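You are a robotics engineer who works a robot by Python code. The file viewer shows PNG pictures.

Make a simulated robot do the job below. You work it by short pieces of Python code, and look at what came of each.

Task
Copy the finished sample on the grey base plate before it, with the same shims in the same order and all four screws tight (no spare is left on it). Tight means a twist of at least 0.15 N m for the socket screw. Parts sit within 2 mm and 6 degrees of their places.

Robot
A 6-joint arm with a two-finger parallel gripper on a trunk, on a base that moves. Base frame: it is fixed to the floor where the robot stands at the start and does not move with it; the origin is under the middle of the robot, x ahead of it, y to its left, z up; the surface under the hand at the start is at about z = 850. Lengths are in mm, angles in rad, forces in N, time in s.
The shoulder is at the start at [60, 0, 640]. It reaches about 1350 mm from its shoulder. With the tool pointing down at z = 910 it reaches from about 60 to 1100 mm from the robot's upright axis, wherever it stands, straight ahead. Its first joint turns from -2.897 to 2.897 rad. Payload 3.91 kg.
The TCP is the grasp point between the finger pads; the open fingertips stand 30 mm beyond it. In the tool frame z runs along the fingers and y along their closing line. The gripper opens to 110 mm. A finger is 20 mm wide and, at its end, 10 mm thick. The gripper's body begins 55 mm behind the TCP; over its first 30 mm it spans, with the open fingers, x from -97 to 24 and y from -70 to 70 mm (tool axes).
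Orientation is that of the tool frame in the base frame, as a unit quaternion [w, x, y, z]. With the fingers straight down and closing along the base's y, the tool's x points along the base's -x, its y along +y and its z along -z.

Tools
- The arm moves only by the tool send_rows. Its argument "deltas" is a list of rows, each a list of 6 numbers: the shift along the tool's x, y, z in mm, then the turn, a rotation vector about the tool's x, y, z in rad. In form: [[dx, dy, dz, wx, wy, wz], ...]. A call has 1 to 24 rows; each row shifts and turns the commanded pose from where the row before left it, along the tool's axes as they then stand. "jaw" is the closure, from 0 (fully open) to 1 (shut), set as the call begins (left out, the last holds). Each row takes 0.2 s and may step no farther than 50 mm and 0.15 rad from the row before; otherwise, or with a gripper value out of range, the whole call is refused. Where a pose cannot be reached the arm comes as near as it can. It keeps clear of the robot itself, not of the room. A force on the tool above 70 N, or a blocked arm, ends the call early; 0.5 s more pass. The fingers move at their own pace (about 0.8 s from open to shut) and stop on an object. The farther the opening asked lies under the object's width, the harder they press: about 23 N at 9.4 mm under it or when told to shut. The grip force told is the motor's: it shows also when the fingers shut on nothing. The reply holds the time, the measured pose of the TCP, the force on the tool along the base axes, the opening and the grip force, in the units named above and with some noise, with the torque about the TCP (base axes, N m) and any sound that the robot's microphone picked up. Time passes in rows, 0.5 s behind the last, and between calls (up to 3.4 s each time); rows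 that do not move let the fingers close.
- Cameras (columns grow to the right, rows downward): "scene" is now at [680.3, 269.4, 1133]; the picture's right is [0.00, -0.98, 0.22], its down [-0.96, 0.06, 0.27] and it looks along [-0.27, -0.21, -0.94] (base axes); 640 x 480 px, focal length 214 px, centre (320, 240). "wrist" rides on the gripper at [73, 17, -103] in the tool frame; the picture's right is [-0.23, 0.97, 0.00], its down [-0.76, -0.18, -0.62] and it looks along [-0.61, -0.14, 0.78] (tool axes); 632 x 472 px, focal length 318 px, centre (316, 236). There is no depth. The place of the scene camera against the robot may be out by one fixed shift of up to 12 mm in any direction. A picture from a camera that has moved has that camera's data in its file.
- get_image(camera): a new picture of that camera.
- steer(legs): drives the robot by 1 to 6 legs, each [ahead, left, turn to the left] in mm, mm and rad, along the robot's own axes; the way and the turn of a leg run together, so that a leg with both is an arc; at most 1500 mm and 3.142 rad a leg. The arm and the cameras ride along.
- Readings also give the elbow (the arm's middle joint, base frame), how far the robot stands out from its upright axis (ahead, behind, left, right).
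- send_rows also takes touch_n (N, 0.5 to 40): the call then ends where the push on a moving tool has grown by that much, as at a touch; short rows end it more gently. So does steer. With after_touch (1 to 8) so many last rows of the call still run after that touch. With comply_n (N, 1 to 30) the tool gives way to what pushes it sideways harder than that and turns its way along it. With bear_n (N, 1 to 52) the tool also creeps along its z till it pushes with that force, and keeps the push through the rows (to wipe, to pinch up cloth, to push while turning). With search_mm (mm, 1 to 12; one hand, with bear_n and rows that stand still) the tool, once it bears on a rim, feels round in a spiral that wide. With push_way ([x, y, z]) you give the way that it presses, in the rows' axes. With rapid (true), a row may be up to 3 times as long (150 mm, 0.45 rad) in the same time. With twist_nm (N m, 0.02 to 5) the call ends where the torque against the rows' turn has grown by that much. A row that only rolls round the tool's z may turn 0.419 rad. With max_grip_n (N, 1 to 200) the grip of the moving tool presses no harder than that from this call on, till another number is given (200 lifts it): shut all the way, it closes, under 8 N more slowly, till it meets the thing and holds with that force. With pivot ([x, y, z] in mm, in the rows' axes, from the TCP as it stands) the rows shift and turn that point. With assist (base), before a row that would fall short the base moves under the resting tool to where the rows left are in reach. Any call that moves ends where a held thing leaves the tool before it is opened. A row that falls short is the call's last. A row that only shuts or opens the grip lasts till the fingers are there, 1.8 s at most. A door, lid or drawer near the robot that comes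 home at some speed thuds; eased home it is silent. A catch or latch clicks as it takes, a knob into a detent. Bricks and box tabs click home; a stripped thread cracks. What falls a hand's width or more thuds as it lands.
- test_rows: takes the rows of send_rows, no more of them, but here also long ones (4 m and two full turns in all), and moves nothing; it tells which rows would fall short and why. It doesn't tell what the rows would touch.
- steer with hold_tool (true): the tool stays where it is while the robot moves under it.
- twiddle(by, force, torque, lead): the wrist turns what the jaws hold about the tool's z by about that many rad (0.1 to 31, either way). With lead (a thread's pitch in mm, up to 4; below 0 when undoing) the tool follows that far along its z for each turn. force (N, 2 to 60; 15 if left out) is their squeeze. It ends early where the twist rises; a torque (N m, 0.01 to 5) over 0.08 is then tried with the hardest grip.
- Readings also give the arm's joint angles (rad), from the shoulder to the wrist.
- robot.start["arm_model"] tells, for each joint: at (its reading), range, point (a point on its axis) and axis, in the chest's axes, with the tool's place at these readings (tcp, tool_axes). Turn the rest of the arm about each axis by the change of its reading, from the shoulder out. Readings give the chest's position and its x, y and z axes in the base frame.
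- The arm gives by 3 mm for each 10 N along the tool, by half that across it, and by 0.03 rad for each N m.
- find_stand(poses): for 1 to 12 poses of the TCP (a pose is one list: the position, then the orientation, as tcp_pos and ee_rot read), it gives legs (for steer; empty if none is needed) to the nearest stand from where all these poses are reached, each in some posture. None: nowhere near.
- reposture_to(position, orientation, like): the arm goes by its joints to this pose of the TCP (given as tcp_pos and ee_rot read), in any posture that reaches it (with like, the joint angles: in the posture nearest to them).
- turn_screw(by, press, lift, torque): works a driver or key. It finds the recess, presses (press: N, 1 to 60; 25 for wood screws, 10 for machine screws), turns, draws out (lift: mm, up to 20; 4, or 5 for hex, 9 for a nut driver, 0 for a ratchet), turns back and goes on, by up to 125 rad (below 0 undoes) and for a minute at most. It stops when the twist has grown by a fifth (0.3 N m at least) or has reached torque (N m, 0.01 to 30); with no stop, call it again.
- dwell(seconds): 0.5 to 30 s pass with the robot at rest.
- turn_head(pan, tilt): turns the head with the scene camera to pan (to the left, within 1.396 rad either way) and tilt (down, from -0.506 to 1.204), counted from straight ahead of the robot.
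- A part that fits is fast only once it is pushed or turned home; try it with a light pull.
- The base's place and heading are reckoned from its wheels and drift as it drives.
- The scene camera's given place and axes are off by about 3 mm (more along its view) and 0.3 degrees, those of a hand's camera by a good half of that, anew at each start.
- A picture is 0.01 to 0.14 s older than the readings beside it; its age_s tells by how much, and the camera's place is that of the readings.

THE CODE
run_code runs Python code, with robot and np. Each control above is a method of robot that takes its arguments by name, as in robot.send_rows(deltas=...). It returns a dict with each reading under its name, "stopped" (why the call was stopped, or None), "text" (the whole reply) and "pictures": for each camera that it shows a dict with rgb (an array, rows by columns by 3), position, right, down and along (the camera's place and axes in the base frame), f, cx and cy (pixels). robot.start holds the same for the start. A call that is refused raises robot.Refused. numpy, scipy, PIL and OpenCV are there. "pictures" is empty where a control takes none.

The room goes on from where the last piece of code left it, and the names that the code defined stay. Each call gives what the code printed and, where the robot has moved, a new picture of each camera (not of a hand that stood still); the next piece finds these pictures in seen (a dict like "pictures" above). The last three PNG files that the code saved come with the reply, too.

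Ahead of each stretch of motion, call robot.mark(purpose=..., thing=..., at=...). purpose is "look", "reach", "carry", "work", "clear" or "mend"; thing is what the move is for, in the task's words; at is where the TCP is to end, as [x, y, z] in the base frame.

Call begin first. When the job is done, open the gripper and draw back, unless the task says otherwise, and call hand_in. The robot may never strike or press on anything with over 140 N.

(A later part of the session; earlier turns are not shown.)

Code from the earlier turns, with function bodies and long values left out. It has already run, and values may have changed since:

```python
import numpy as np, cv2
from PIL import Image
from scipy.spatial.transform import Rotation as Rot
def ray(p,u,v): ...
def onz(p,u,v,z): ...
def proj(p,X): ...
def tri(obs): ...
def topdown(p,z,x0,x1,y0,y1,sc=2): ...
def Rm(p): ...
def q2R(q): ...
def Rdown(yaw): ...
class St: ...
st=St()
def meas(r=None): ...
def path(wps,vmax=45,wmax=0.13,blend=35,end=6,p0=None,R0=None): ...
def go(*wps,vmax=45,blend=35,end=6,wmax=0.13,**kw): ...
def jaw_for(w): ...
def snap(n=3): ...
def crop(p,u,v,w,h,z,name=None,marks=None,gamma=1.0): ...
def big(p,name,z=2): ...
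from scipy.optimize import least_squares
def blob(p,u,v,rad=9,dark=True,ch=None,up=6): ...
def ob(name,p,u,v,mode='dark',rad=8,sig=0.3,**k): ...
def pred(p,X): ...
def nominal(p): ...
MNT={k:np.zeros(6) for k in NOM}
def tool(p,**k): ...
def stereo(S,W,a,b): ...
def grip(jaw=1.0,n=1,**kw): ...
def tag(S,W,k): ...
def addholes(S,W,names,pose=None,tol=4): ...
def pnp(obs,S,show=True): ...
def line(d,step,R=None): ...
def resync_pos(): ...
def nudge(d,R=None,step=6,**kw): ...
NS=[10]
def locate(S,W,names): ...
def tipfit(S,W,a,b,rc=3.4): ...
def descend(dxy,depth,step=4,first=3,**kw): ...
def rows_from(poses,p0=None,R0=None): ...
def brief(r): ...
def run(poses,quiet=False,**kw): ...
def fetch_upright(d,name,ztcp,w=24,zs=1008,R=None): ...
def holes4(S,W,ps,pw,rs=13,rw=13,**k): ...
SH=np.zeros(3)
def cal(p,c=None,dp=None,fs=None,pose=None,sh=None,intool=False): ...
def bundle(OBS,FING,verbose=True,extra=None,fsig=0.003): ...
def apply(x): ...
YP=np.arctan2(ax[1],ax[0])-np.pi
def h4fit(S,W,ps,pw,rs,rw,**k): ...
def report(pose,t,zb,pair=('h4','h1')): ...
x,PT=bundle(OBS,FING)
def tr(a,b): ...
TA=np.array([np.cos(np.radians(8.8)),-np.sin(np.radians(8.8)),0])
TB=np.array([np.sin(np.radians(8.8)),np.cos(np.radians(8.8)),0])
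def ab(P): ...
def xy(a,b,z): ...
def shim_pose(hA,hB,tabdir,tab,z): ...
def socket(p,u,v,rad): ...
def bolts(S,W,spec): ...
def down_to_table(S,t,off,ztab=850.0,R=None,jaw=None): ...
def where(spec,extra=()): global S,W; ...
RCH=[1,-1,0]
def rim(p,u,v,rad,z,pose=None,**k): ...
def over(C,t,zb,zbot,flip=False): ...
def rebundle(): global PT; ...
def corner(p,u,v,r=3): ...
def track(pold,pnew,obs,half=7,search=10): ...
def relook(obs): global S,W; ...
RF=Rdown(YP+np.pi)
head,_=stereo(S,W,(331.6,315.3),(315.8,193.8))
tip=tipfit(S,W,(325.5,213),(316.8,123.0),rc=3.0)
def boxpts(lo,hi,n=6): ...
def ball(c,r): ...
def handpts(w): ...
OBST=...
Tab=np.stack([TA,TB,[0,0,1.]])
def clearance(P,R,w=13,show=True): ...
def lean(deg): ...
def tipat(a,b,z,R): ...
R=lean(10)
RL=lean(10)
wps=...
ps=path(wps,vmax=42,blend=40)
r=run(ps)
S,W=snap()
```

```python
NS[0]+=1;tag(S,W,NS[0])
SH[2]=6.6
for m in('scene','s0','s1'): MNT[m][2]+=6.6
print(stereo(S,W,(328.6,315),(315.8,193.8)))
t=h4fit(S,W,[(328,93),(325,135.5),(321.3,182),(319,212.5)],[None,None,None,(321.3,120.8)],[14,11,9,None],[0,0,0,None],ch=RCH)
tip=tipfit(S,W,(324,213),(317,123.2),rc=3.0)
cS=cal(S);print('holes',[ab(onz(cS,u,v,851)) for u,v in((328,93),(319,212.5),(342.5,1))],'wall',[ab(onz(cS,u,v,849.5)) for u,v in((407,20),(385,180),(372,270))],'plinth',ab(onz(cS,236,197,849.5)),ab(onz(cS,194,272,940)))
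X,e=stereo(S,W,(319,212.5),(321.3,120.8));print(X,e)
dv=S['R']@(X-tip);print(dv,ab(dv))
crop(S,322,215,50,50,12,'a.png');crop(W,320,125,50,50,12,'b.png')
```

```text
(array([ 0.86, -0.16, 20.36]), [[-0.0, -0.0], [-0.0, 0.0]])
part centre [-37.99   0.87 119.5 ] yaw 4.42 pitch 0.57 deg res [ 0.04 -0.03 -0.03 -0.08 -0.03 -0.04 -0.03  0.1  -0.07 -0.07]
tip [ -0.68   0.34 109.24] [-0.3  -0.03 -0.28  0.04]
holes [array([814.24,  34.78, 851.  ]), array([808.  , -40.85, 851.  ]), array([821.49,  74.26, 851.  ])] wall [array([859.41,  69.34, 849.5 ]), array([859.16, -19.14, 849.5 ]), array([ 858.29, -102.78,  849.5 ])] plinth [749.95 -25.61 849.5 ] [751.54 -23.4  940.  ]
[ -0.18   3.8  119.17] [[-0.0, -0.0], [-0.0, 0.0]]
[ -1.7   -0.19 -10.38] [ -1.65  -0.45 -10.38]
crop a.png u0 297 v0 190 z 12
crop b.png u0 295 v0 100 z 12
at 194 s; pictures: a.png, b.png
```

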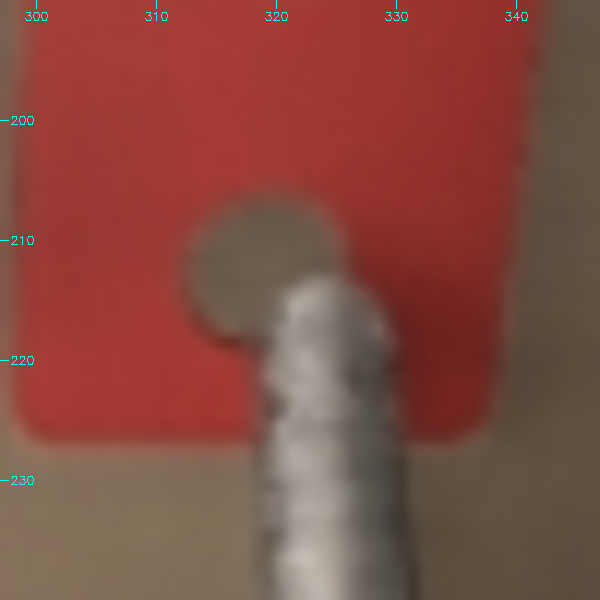

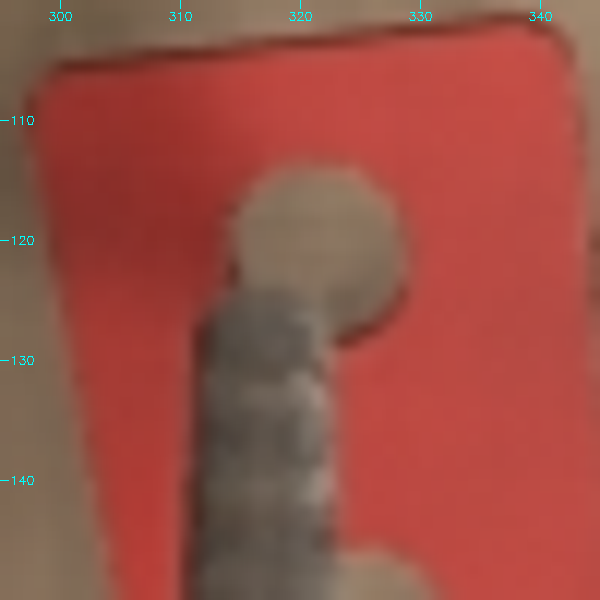

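```python
robot.mark(purpose="work",thing="hook the red shim out from behind the sample",at=[float(v) for v in tipat(788,-255,850,RL)])
r=descend(dv,17,step=1.5,first=4,touch_n=2)
S,W=snap()
A=crop(S,322,215,50,50,12);B=crop(W,320,125,50,50,12);Image.fromarray(np.hstack([A,B])).save('a.png')
```

```text
t 196.2 tcp [ 772.7 -162.6  956.8] yaw 80.84 zaxis [0.175, -0.021, -0.9843] F [-0.3, 0.7, 1.4] T [0.07, 0.0, 0.02] w 12.4 g 22.8 stop: stopped in row 10: the force on the tool changed by as much as was asked; the commanded pose now lies on the row's line, as far along as the tool got
   err [0. 0. 0.] [0.0065, -0.0036, -0.0052]
crop None u0 297 v0 190 z 12
crop None u0 295 v0 100 z 12
at 196 s; pictures: scene, wrist, a.png
```

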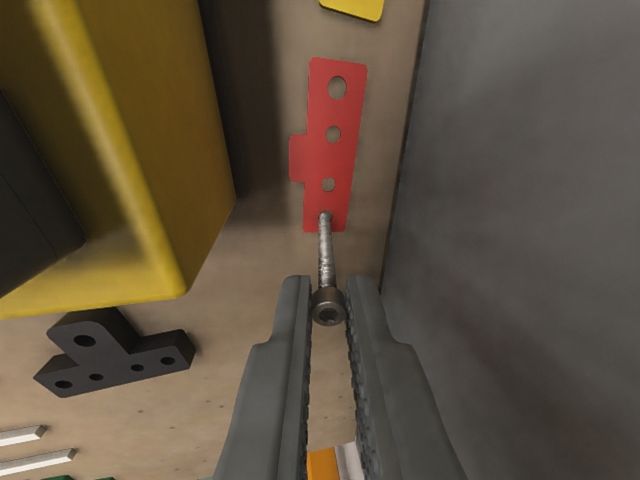

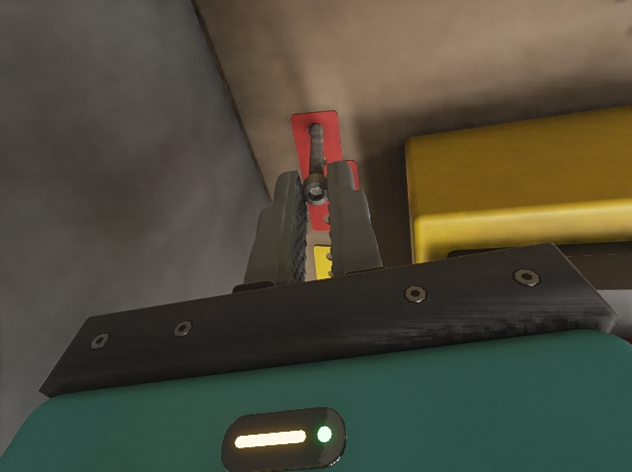

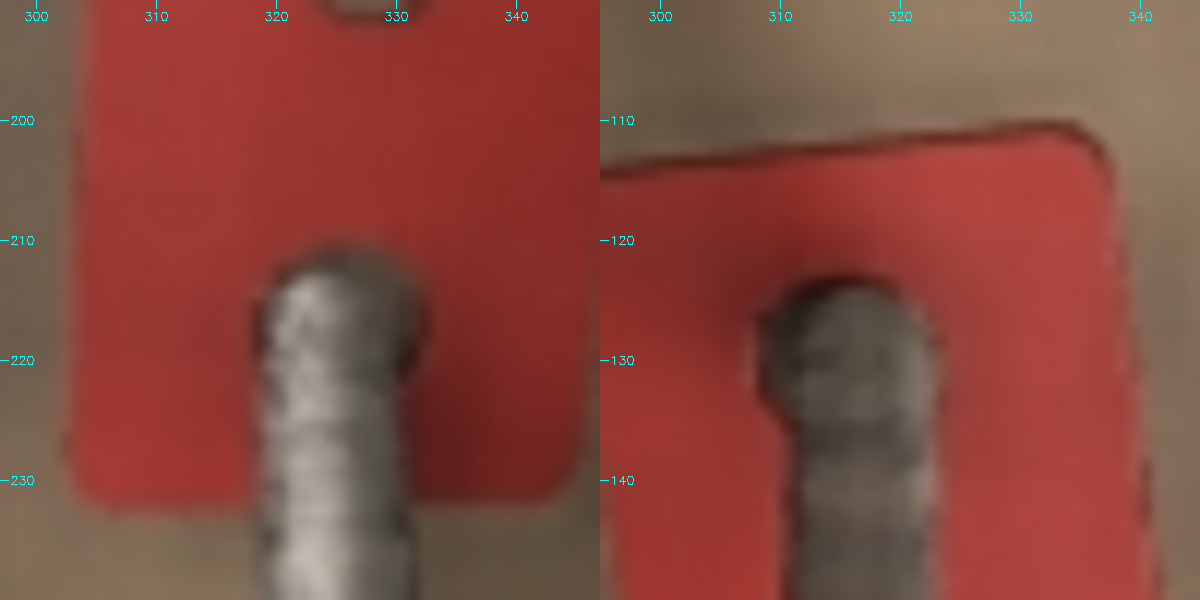

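```python
r=run(line(-45*TB-5*TA,4),bear_n=1.2)
S,W=snap()
A=crop(S,322,260,100,140,5);B=crop(W,320,160,100,140,5);Image.fromarray(np.hstack([A,B])).save('a.png')
```

```text
t 199.1 tcp [ 761.1 -205.8  953.3] yaw 80.93 zaxis [0.1749, -0.0209, -0.9844] F [0.1, 0.2, 0.7] T [0.05, 0.02, -0.02] w 12.4 g 22.5 stop: None
   err [0. 0. 0.] [0.0064, -0.0034, -0.0037]
crop None u0 272 v0 190 z 5
crop None u0 270 v0 90 z 5
at 199 s; pictures: scene, wrist, a.png
```

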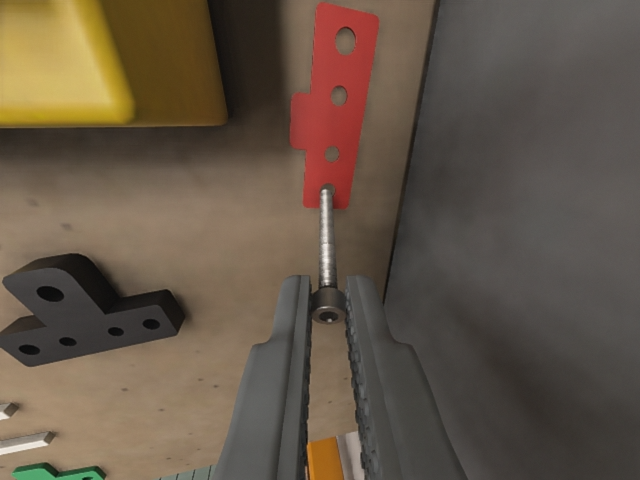

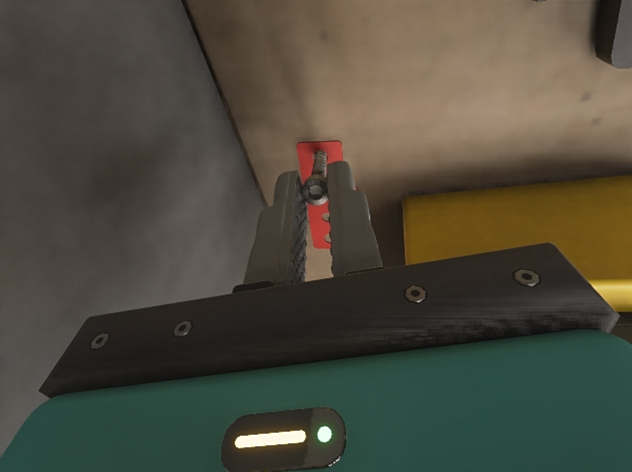

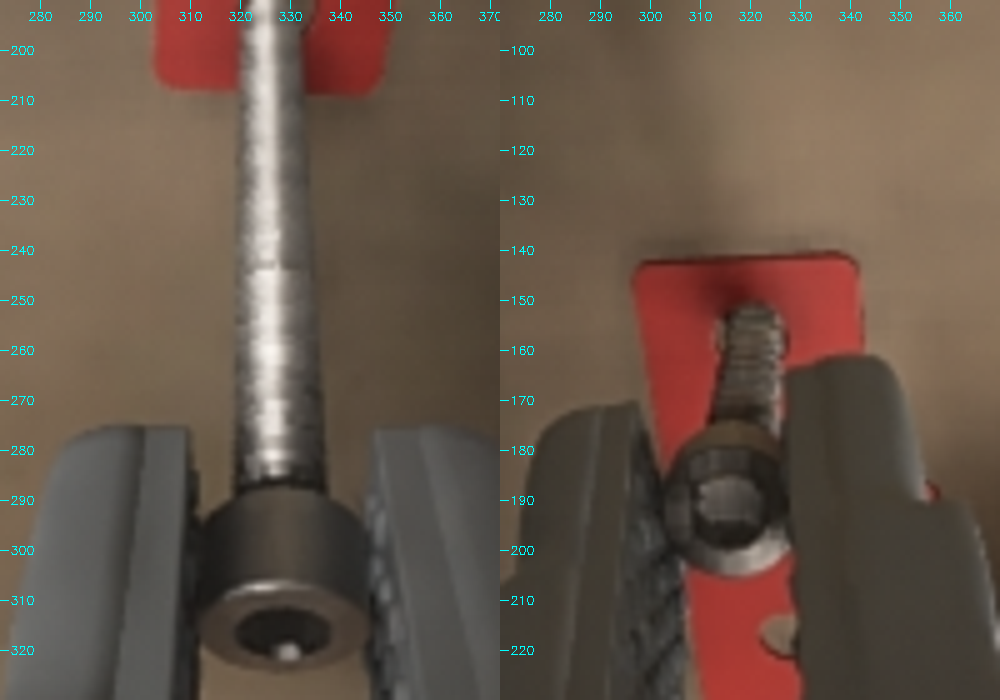

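```python
def screwstate(a,b):
    tp=tipfit(S,W,a,b,rc=3.0);print('tilt %.1f deg'%np.degrees(np.arctan2(tp[0]-0.8,tp[2]-20.4)),'tip world',ab(S['tcp']+S['R']@tp));return tp
NS[0]+=1;tag(S,W,NS[0])
tp=screwstate((326.5,188),(320.8,150.7))
r=run(line(-60*TB-8*TA,5))
S,W=snap()
A=crop(S,322,200,100,140,5);B=crop(W,320,160,100,140,5);Image.fromarray(np.hstack([A,B])).save('a.png')
```

```text
tip [-19.34  -1.21 106.88] [-0.24 -0.02 -0.25  0.04]
tilt -13.1 deg tip world [803.69 -66.95 848.43]
t 202.1 tcp [ 745.6 -264.1  954.6] yaw 81.01 zaxis [0.175, -0.0208, -0.9843] F [0.6, 1.2, 0.1] T [0.02, 0.05, 0.03] w 12.4 g 22.7 stop: None
   err [ 1.58 -0.23  1.3 ] [0.0063, -0.0035, -0.0024]
crop None u0 272 v0 130 z 5
crop None u0 270 v0 90 z 5
at 202 s; pictures: scene, wrist, a.png
```

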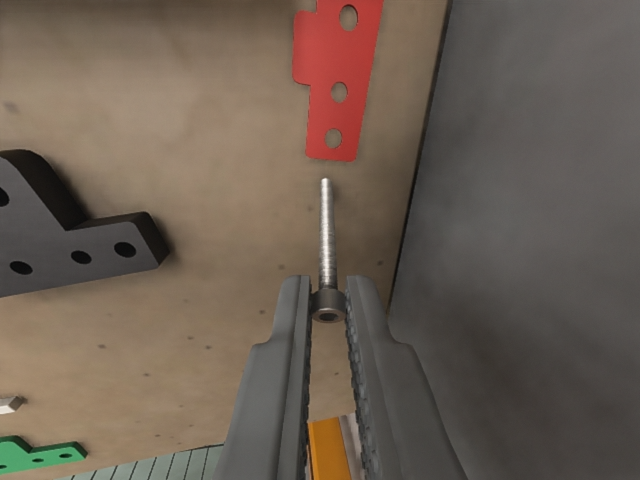

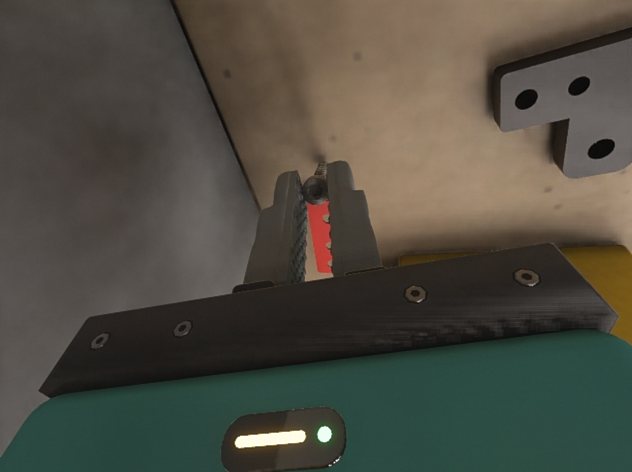

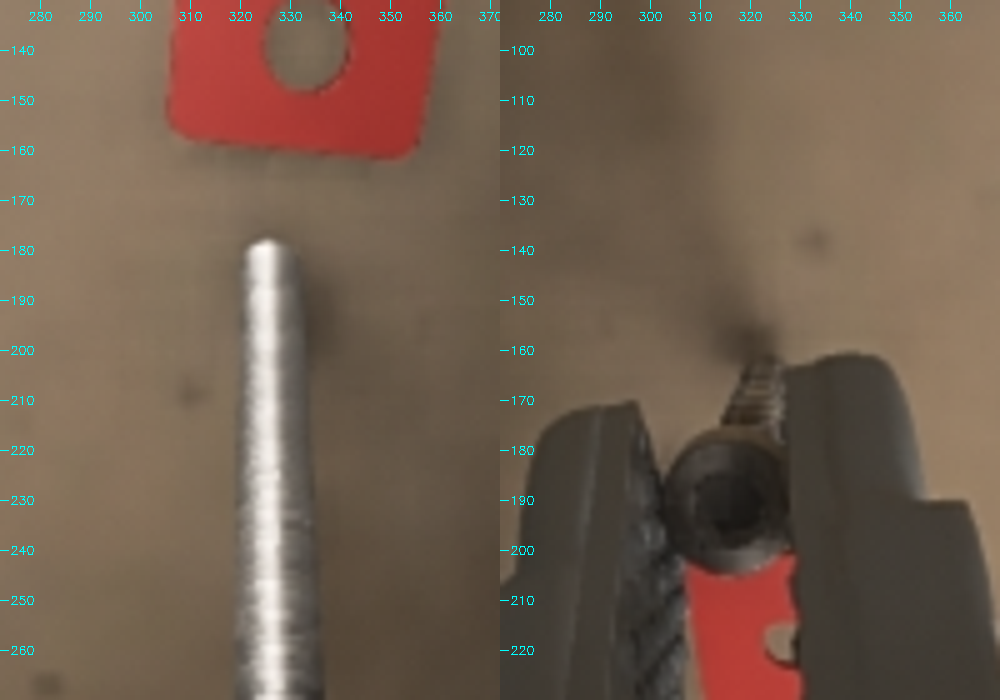

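```python
NS[0]+=1;tag(S,W,NS[0])
head,_=stereo(S,W,(328.4,315.5),(316,191.5));print(head)
tp=screwstate((325.7,177.7),(322,160.5))
cS=cal(S);print('red',[ab(onz(cS,u,v,851)) for u,v in((333,138.3),(339.7,92),(348.5,17))])
u=tp-head;u/=np.linalg.norm(u);print(u)
def Rscrew(u,yawR):
    """hand orientation near yawR that makes the held screw's axis u point straight down"""
    v=yawR@u;w=np.cross(v,[0,0,-1]);return Rot.from_rotvec(w/np.linalg.norm(w)*np.arcsin(np.linalg.norm(w))).as_matrix()@yawR
RS=Rscrew(u,RF);print(RS[:,2])
h=PT['h7'];tip=tp
P=np.array([h[0],h[1],955])-RS@tip;print(P)
robot.mark(purpose="carry",thing="first socket screw into the orange stack",at=[float(h[0]),float(h[1]),984])
resync_pos()
wps=[(st.cp+[0,0,40]-15*TA,RL),(xy(560,-140,1080),RS),(P+[0,0,22],RS),(P,RS)]
ps=path(wps,vmax=42,blend=35)
print(len(ps),min((clearance(P_,R_,show=False) for P_,R_ in ps),key=lambda kv:kv[1]),min((P_+R_@tip)[2] for P_,R_ in ps[-8:]))
r=run(ps)
S,W=snap();big(S,'a.png');big(W,'b.png')
```

```text
[ 1.69  0.   20.92]
tip [-26.29  -1.17 105.68] [ 0.67  0.06  0.74 -0.11]
tilt -17.6 deg tip world [ 797.05 -119.98  850.96]
red [array([800.88, -94.03, 851.  ]), array([804.09, -71.11, 851.  ]), array([807.29, -41.01, 851.  ])]
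[-0.31 -0.01  0.95]
[-0.06 -0.31 -0.95]
[ 327.33   16.52 1063.6 ]
18 (('body', 'wall'), 40.2) 955.0000000000001
t 206.3 tcp [ 325.6   16.8 1063.4] yaw 81.29 zaxis [-0.0567, -0.3065, -0.9502] F [0.0, -0.3, -0.7] T [0.02, -0.03, 0.01] w 12.4 g 22.8 stop: None
   err [-1.73  0.28 -0.2 ] [0.0015, -0.0032, 0.0034]
at 206 s; pictures: scene, wrist, a.png, b.png
```

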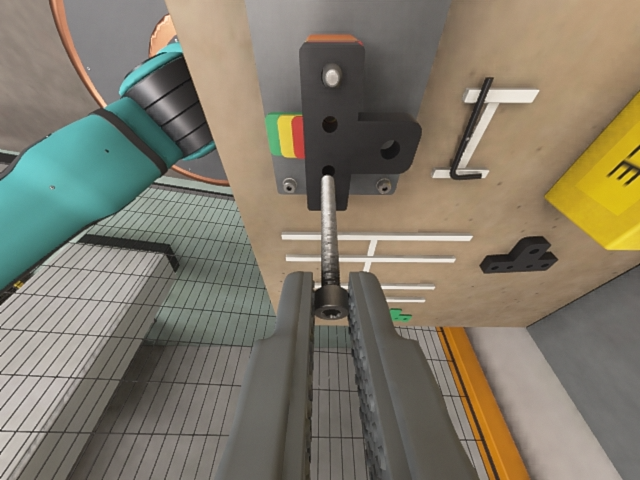

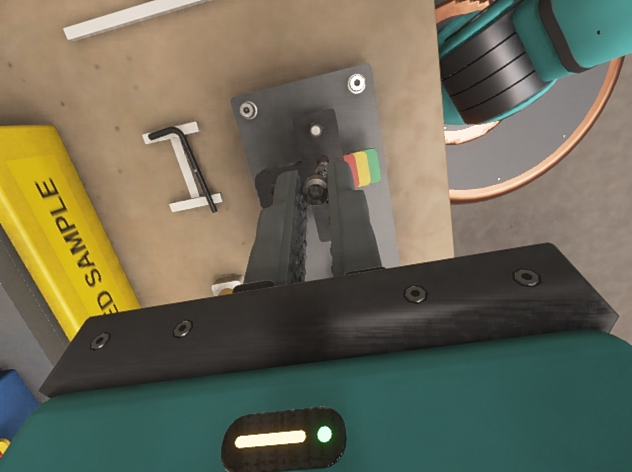

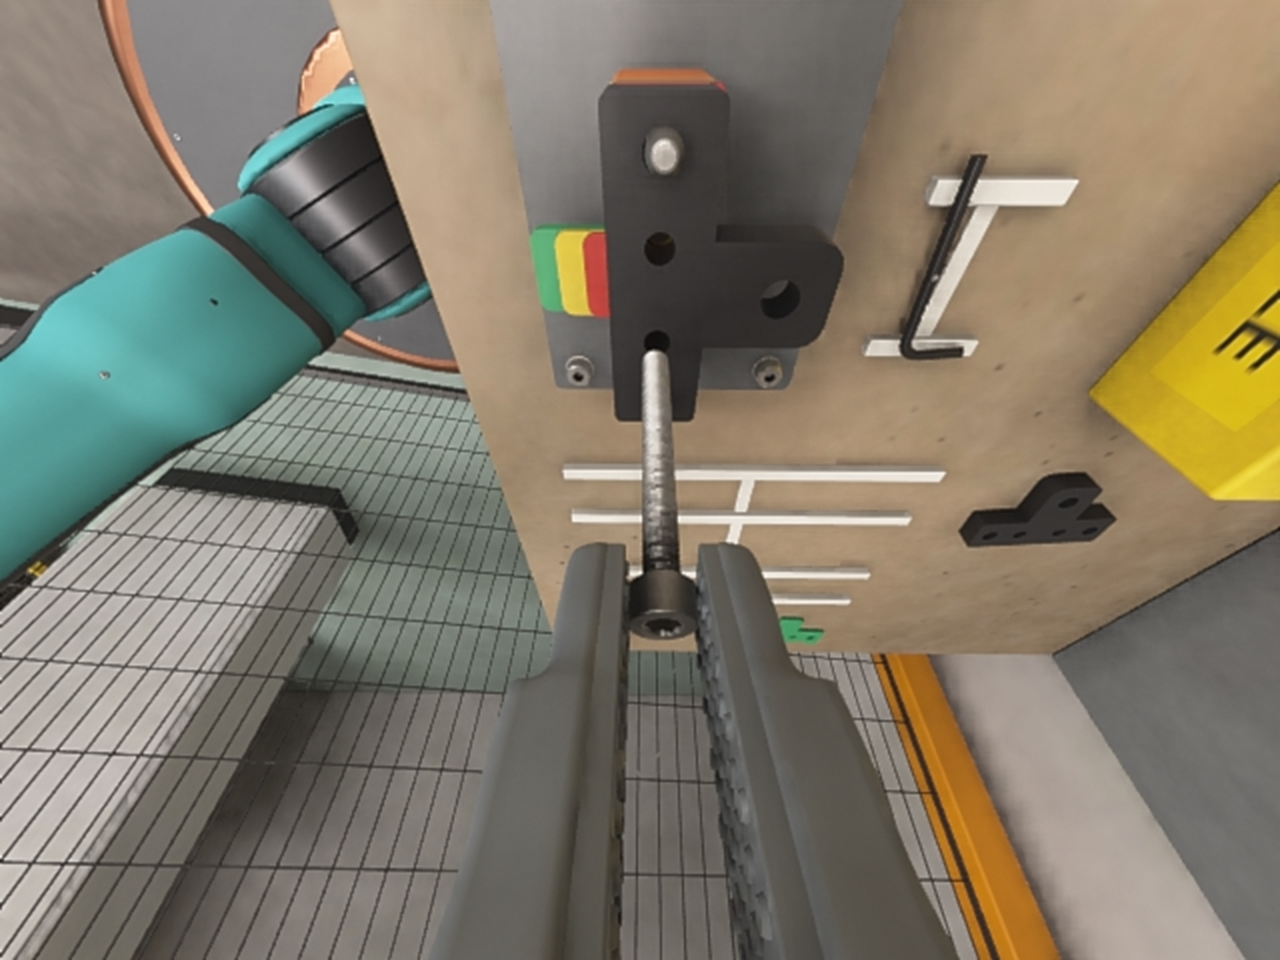

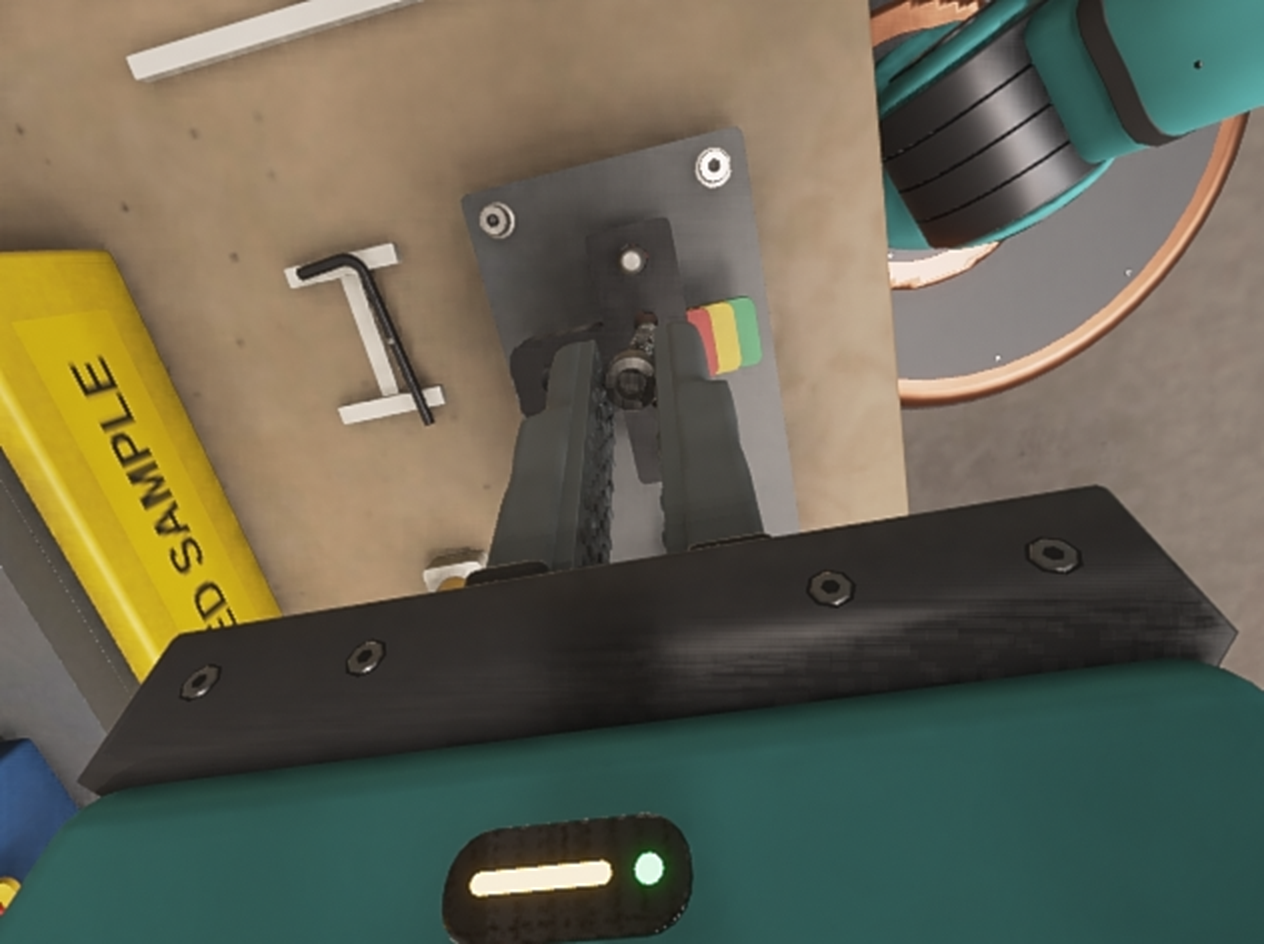

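```python
NS[0]+=1;tag(S,W,NS[0])
o=bolts(S,W,[('bolt3',S),('bolt4',S),('bolt3',W),('bolt4',W)])+[('t5',S,332,77.5,.7),('t8',W,315.7,131,.6)]
pose=pnp(o,S)
q=cal(S,pose=pose)
for n,uv,rr in(('h6',(330,124),11),('bore',(390,149.5),14)):
    print(n,onz(q,*uv,940.5))
print(PT['h6'],PT['h7'])
head,e_=stereo(S,W,(331,313),(316,191.5));print(head,e_)
q=tool(S)
A=crop(S,329,175,50,50,12,marks=[proj(cal(S,pose=pose),PT['h7']+[4.5*np.cos(a),4.5*np.sin(a),65]) for a in np.arange(0,6.28,.5)],gamma=.6)
B=crop(W,322,165,50,50,12,marks=[proj(cal(W,pose=pose),PT['h7']+[4.5*np.cos(a),4.5*np.sin(a),65]) for a in np.arange(0,6.28,.5)],gamma=.6)
Image.fromarray(np.hstack([A,B])).save('a.png')
crop(S,330,295,70,70,10,'b.png',gamma=.6,marks=[proj(q,[-9.5,sy*(12.4/2+.8),30]) for sy in(1,-1)])
```

```text
[('bolt3', 's', 385.0, 189.2), ('bolt4', 's', 289.1, 188.6), ('bolt3', 'w', 246.5, 110.3), ('bolt4', 'w', 357.1, 82.8)]
pnp 6 d [ 1.14  0.15 -2.17] [ 2.23  4.34 -4.05] rms 0.21235086648560192 []
h6 [329.99  37.88 940.5 ]
bore [365.77  17.18 940.5 ]
[330.45  38.11 875.43] [325.82   8.49 875.39]
[ 2.01  0.22 20.38] [[0.0, 0.0], [0.0, -0.0]]
crop None u0 304 v0 150 z 12
crop None u0 297 v0 140 z 12
crop b.png u0 295 v0 260 z 10
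at 206 s; pictures: a.png, b.png
```

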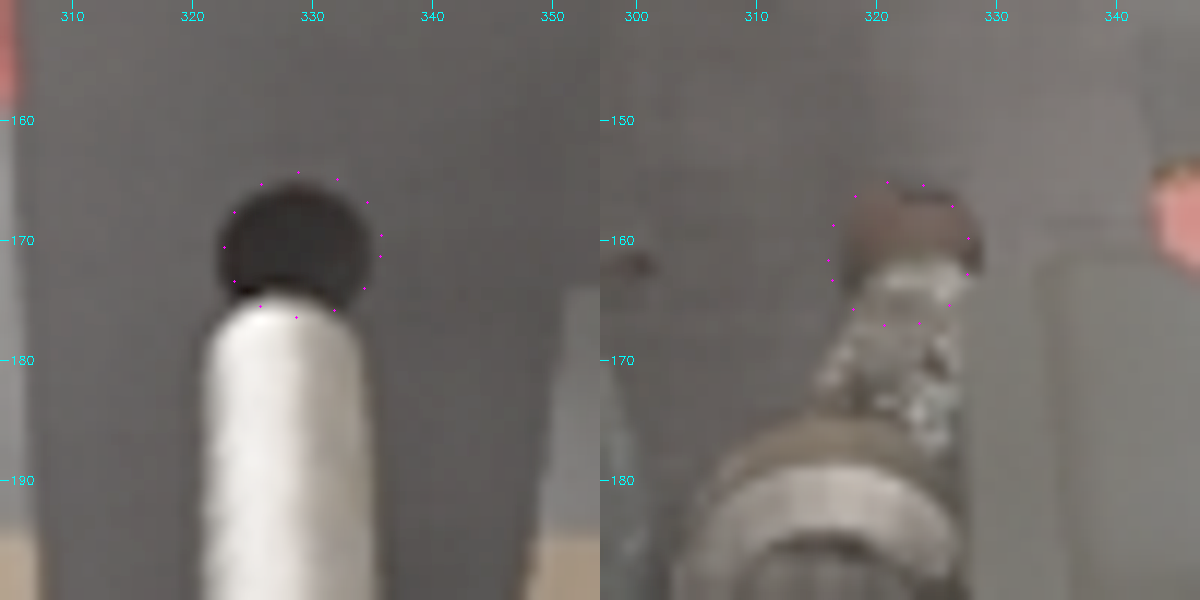

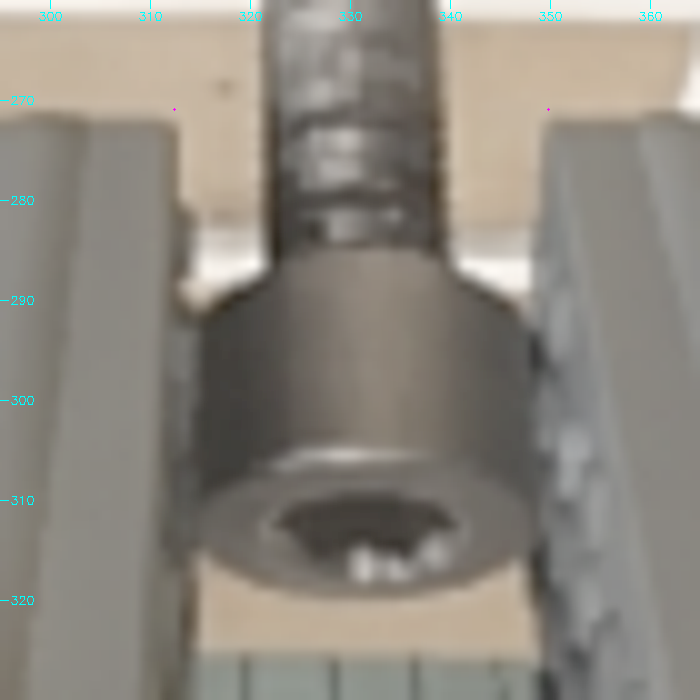

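```python
for m in('scene','s0','s1'): MNT[m][2]-=1.0
SH[2]=5.6
head,e_=stereo(S,W,(331,313),(316,191.5))
def f(B):
    u=(B-head)/np.linalg.norm(B-head);ex=np.cross([0,1,0],u);ex/=np.linalg.norm(ex)
    return np.r_[proj(tool(S),B-3.0*ex)-[328,174.3],proj(tool(W),B-2*u+4*(0.9*ex+[0,.4,0]))-[323.5,161.6],(np.linalg.norm(B-head)-88.7)*1.0]
so=least_squares(f,tip);tip=so.x;print(tip,so.fun)
X,e_=stereo(S,W,(328.5,170.6),(323.3,161.3));print(X,e_,S['tcp']+S['R']@X)
dv=S['R']@(X-tip);print(dv,'axis',S['R']@(tip-head)/88.7)
```

```text
[-27.33  -1.17 104.12] [ 0.51 -0.09  0.56 -0.23 -0.13]
[-29.67  -1.42 117.49] [[-0.3, -0.0], [-0.3, 0.1]] [324.52   8.46 942.5 ]
[ -0.18  -1.94 -13.44] axis [ 0.01  0.02 -1.  ]
at 206 s; pictures: none, as the robot has not moved
```

```python
r=descend(dv,50,step=3,first=5,touch_n=4)
S,W=snap()
```

```text
t 209.2 tcp [ 324.5   14.9 1032.3] yaw 81.29 zaxis [-0.0567, -0.3065, -0.9502] F [0.0, -0.1, -0.2] T [-0.01, 0.04, -0.03] w 12.4 g 22.7 stop: stopped in row 12: the force on the tool changed by as much as was asked; the commanded pose now lies on the row's line, as far along as the tool got
   err [0. 0. 0.] [0.0015, -0.0032, 0.0034]
at 209 s; pictures: scene, wrist
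```

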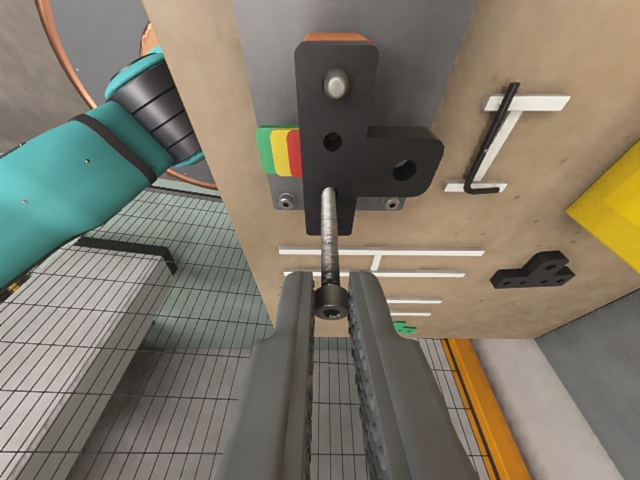

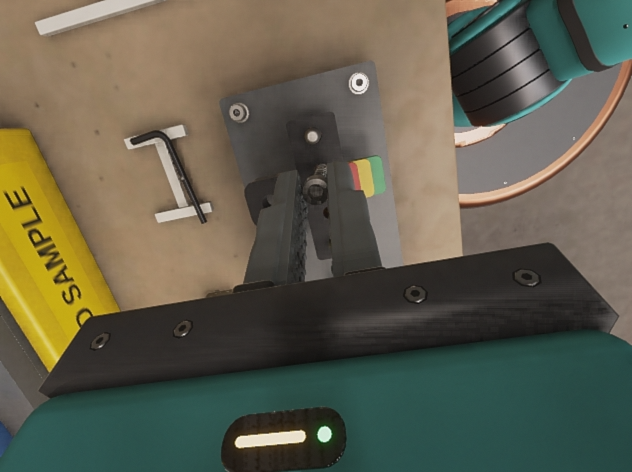

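```python
r=run(line([0,0,-26],2),touch_n=15)
S,W=snap()
```

```text
t 212.8 tcp [ 325.2   16.  1006. ] yaw 81.29 zaxis [-0.0567, -0.3065, -0.9502] F [0.0, -0.9, -1.0] T [0.02, 0.02, -0.03] w 12.4 g 22.7 stop: None
   err [ 0.7  1.1 -0.3] [0.0015, -0.0032, 0.0034]
at 213 s; pictures: scene, wrist
```

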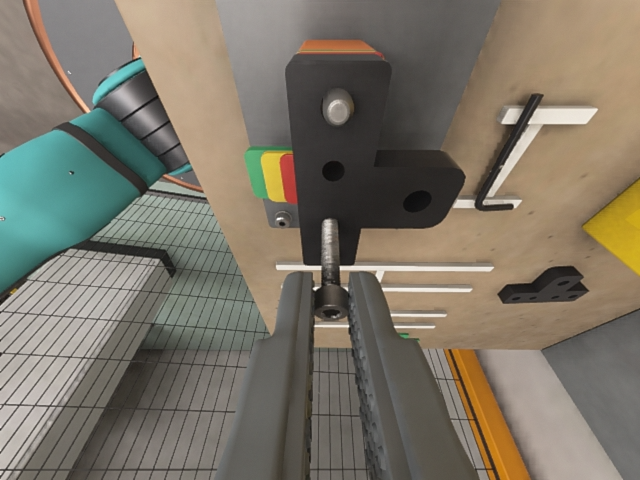

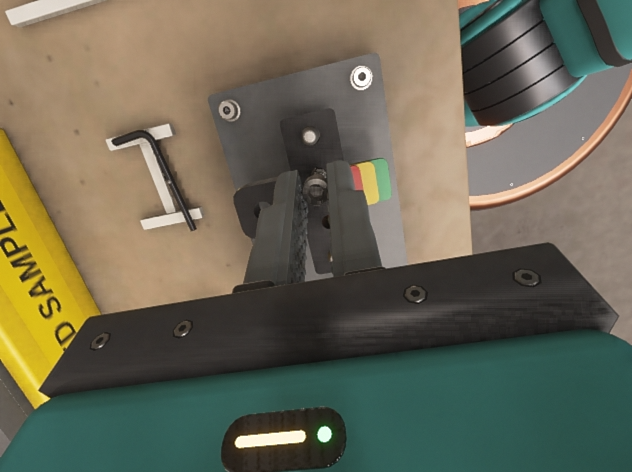

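```python
piv=np.array([0.7,0,24.3]);C0=st.cp+st.cR@piv;R0=st.cR.copy()
RU=Rot.from_rotvec([-0.003,0.003,0]).as_matrix()@RF
ps=[]
for k in range(1,9):
    Rk=R0@Rot.from_rotvec(k/8*Rot.from_matrix(R0.T@RU).as_rotvec()).as_matrix();ps.append((C0+[0,0,-1.2*k]-Rk@piv,Rk))
r=run(ps)
r=run(line([0,0,-20],2),touch_n=6)
S,W=snap()
crop(S,330,280,160,160,5,'a.png',gamma=.7);crop(W,320,180,160,160,5,'b.png',gamma=.7)
```

```text
t 215.0 tcp [322.8   6.4 997.4] yaw 81.24 zaxis [-0.003, -0.0026, -1.0] F [0.2, -0.8, -1.5] T [-0.08, -0.01, 0.0] w 12.4 g 22.9 stop: None
   err [-0.3  -1.13 -0.74] [0.0004, 0.0, 0.0005]
t 217.4 tcp [323.6   7.8 977.8] yaw 81.24 zaxis [-0.0043, -0.0011, -1.0] F [-0.2, -0.4, -1.4] T [0.0, 0.03, 0.02] w 12.4 g 22.7 stop: None
   err [ 0.5   0.27 -0.34] [0.0019, 0.0013, 0.0005]
crop a.png u0 250 v0 200 z 5
crop b.png u0 240 v0 100 z 5
at 217 s; pictures: scene, wrist, a.png, b.png
```

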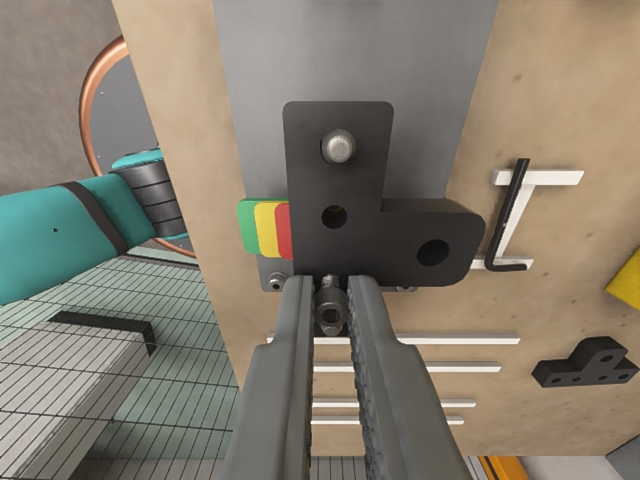

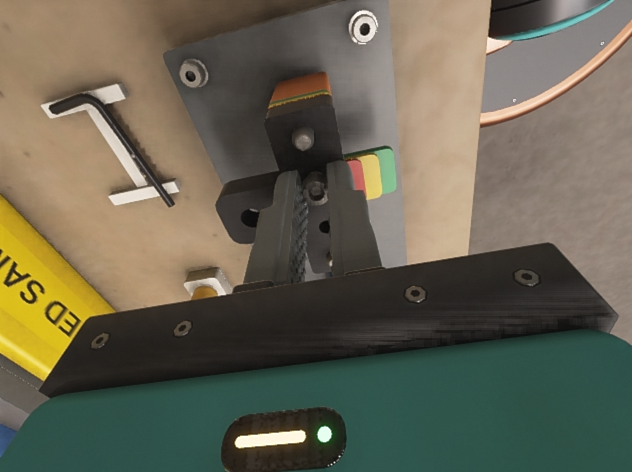

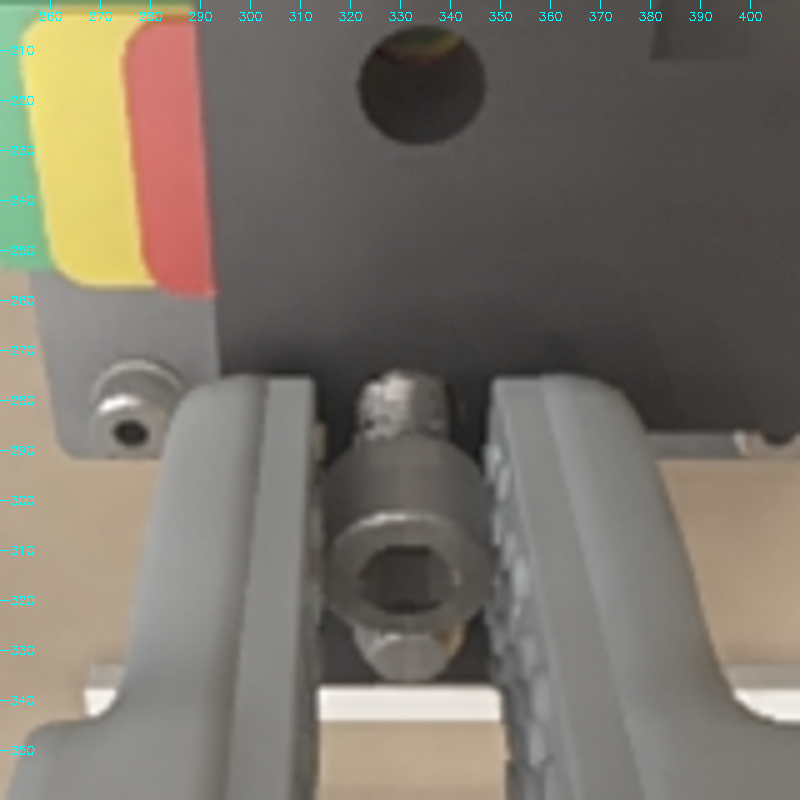

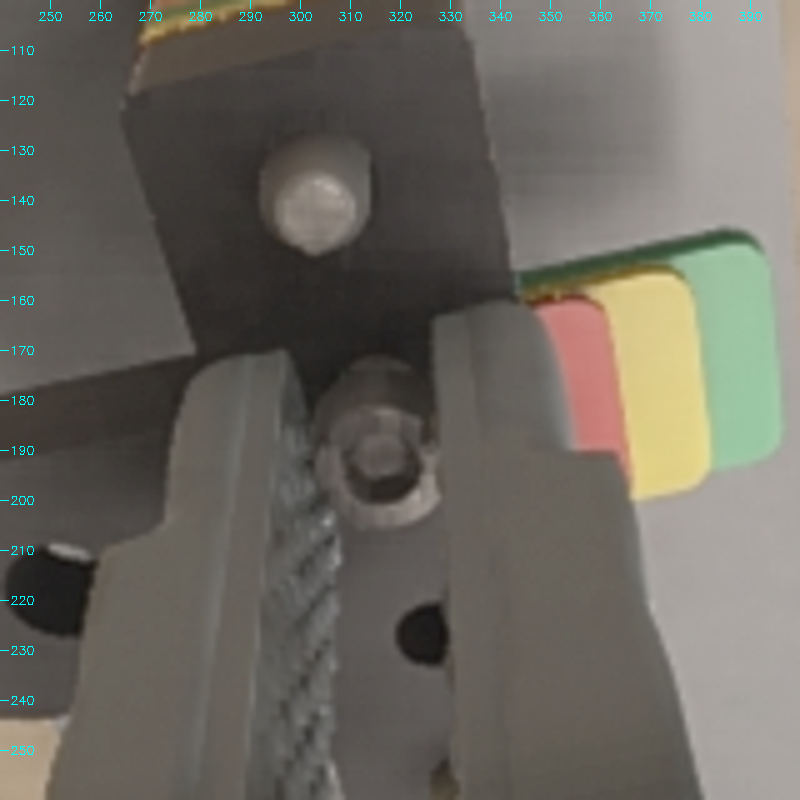

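```python
r=run(line([0,0,-7],1),touch_n=4)
S,W=snap();NS[0]+=1;tag(S,W,NS[0])
o=bolts(S,W,[('bolt3',W),('bolt4',W)])
pose=pnp(o,S);print(pose[0])
crop(S,330,280,160,160,5,'a.png',gamma=.7)
```

```text
t 218.8 tcp [324.6   7.  976.1] yaw 81.24 zaxis [0.0067, -0.0048, -1.0] F [6.5, -1.6, -0.6] T [-0.05, -0.1, -0.02] w 12.4 g 23.5 stop: stopped in row 5: the force on the tool changed by as much as was asked; the commanded pose now lies on the row's line, as far along as the tool got
   err [0. 0. 0.] [-0.0018, -0.0097, 0.0005]
[('bolt3', 'w', 193.1, 75.8), ('bolt4', 'w', 370.2, 28.3)]
pnp 2 d [ 0.96  1.13 -1.34] [ 0.3  -0.04 -0.33] rms 0.015691962834853482 []
[325.56   8.13 974.76]
crop a.png u0 250 v0 200 z 5
at 219 s; pictures: scene, wrist, a.png
```

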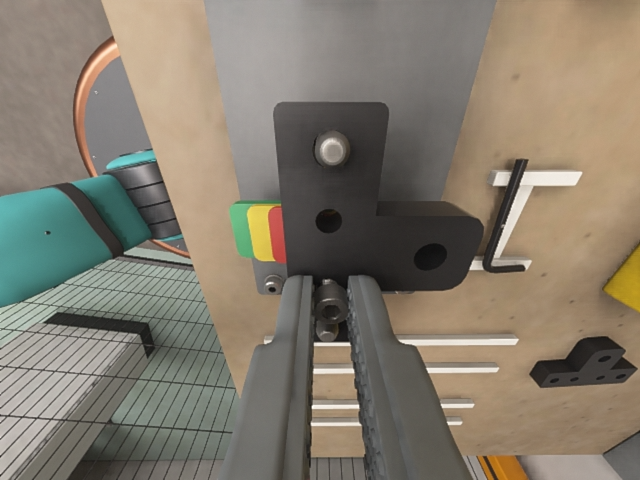

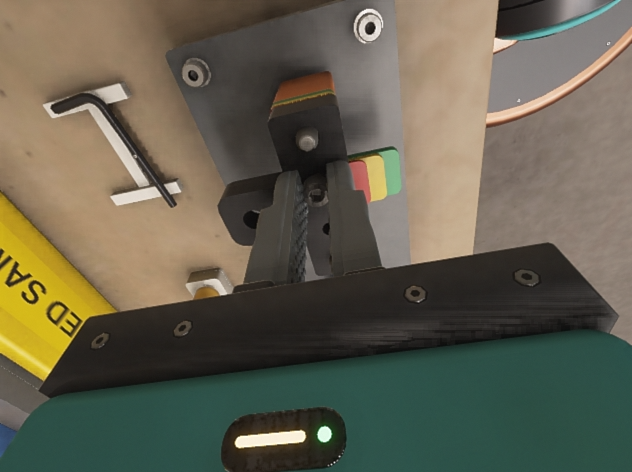

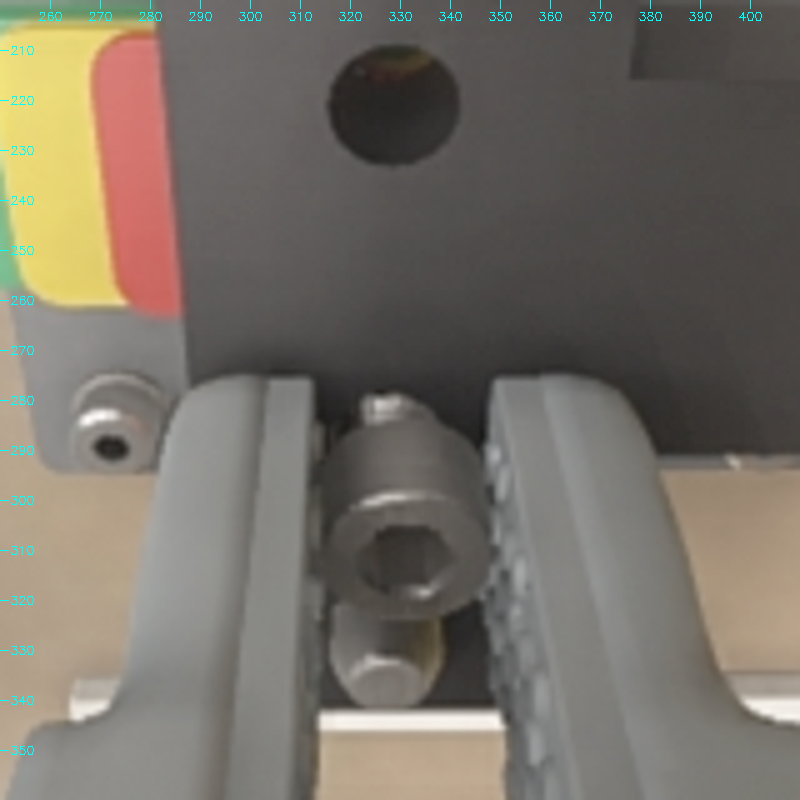

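```python
robot.mark(purpose="work",thing="screw in the first socket screw",at=[325.8,8.5,975])
r=grip(jaw_for(21))
RT=Rot.from_rotvec([-0.002,0.003,0]).as_matrix()@Rdown(YP+np.pi+np.radians(45))
resync_pos();P=np.array([PT['h7'][0]-0.9,PT['h7'][1]-0.9,980.8])
r=go((P,RT),vmax=20,wmax=0.14,end=10)
S,W=snap();NS[0]+=1;tag(S,W,NS[0])
crop(S,330,280,160,160,5,'a.png',gamma=.7);crop(W,320,180,160,160,5,'b.png',gamma=.7)
```

```text
t 220.3 tcp [325.    7.5 976.1] yaw 81.24 zaxis [0.0054, -0.0033, -1.0] F [-0.2, -0.1, -0.1] T [0.02, 0.03, 0.01] w 21.7 g 0.1 stop: None
   >> mean force: [0.68, -0.15, -0.21]
   err [0.4 0.5 0. ] [-0.0003, -0.0084, 0.0005]
t 222.2 tcp [324.2   7.8 980.1] yaw 126.26 zaxis [0.0045, -0.0, -1.0] F [0.1, 1.1, -0.3] T [-0.01, -0.01, -0.04] w 21.7 g 0.0 stop: None
   err [-0.72  0.21 -0.7 ] [0.002, -0.0075, 0.0008]
crop a.png u0 250 v0 200 z 5
crop b.png u0 240 v0 100 z 5
at 222 s; pictures: scene, wrist, a.png, b.png
```

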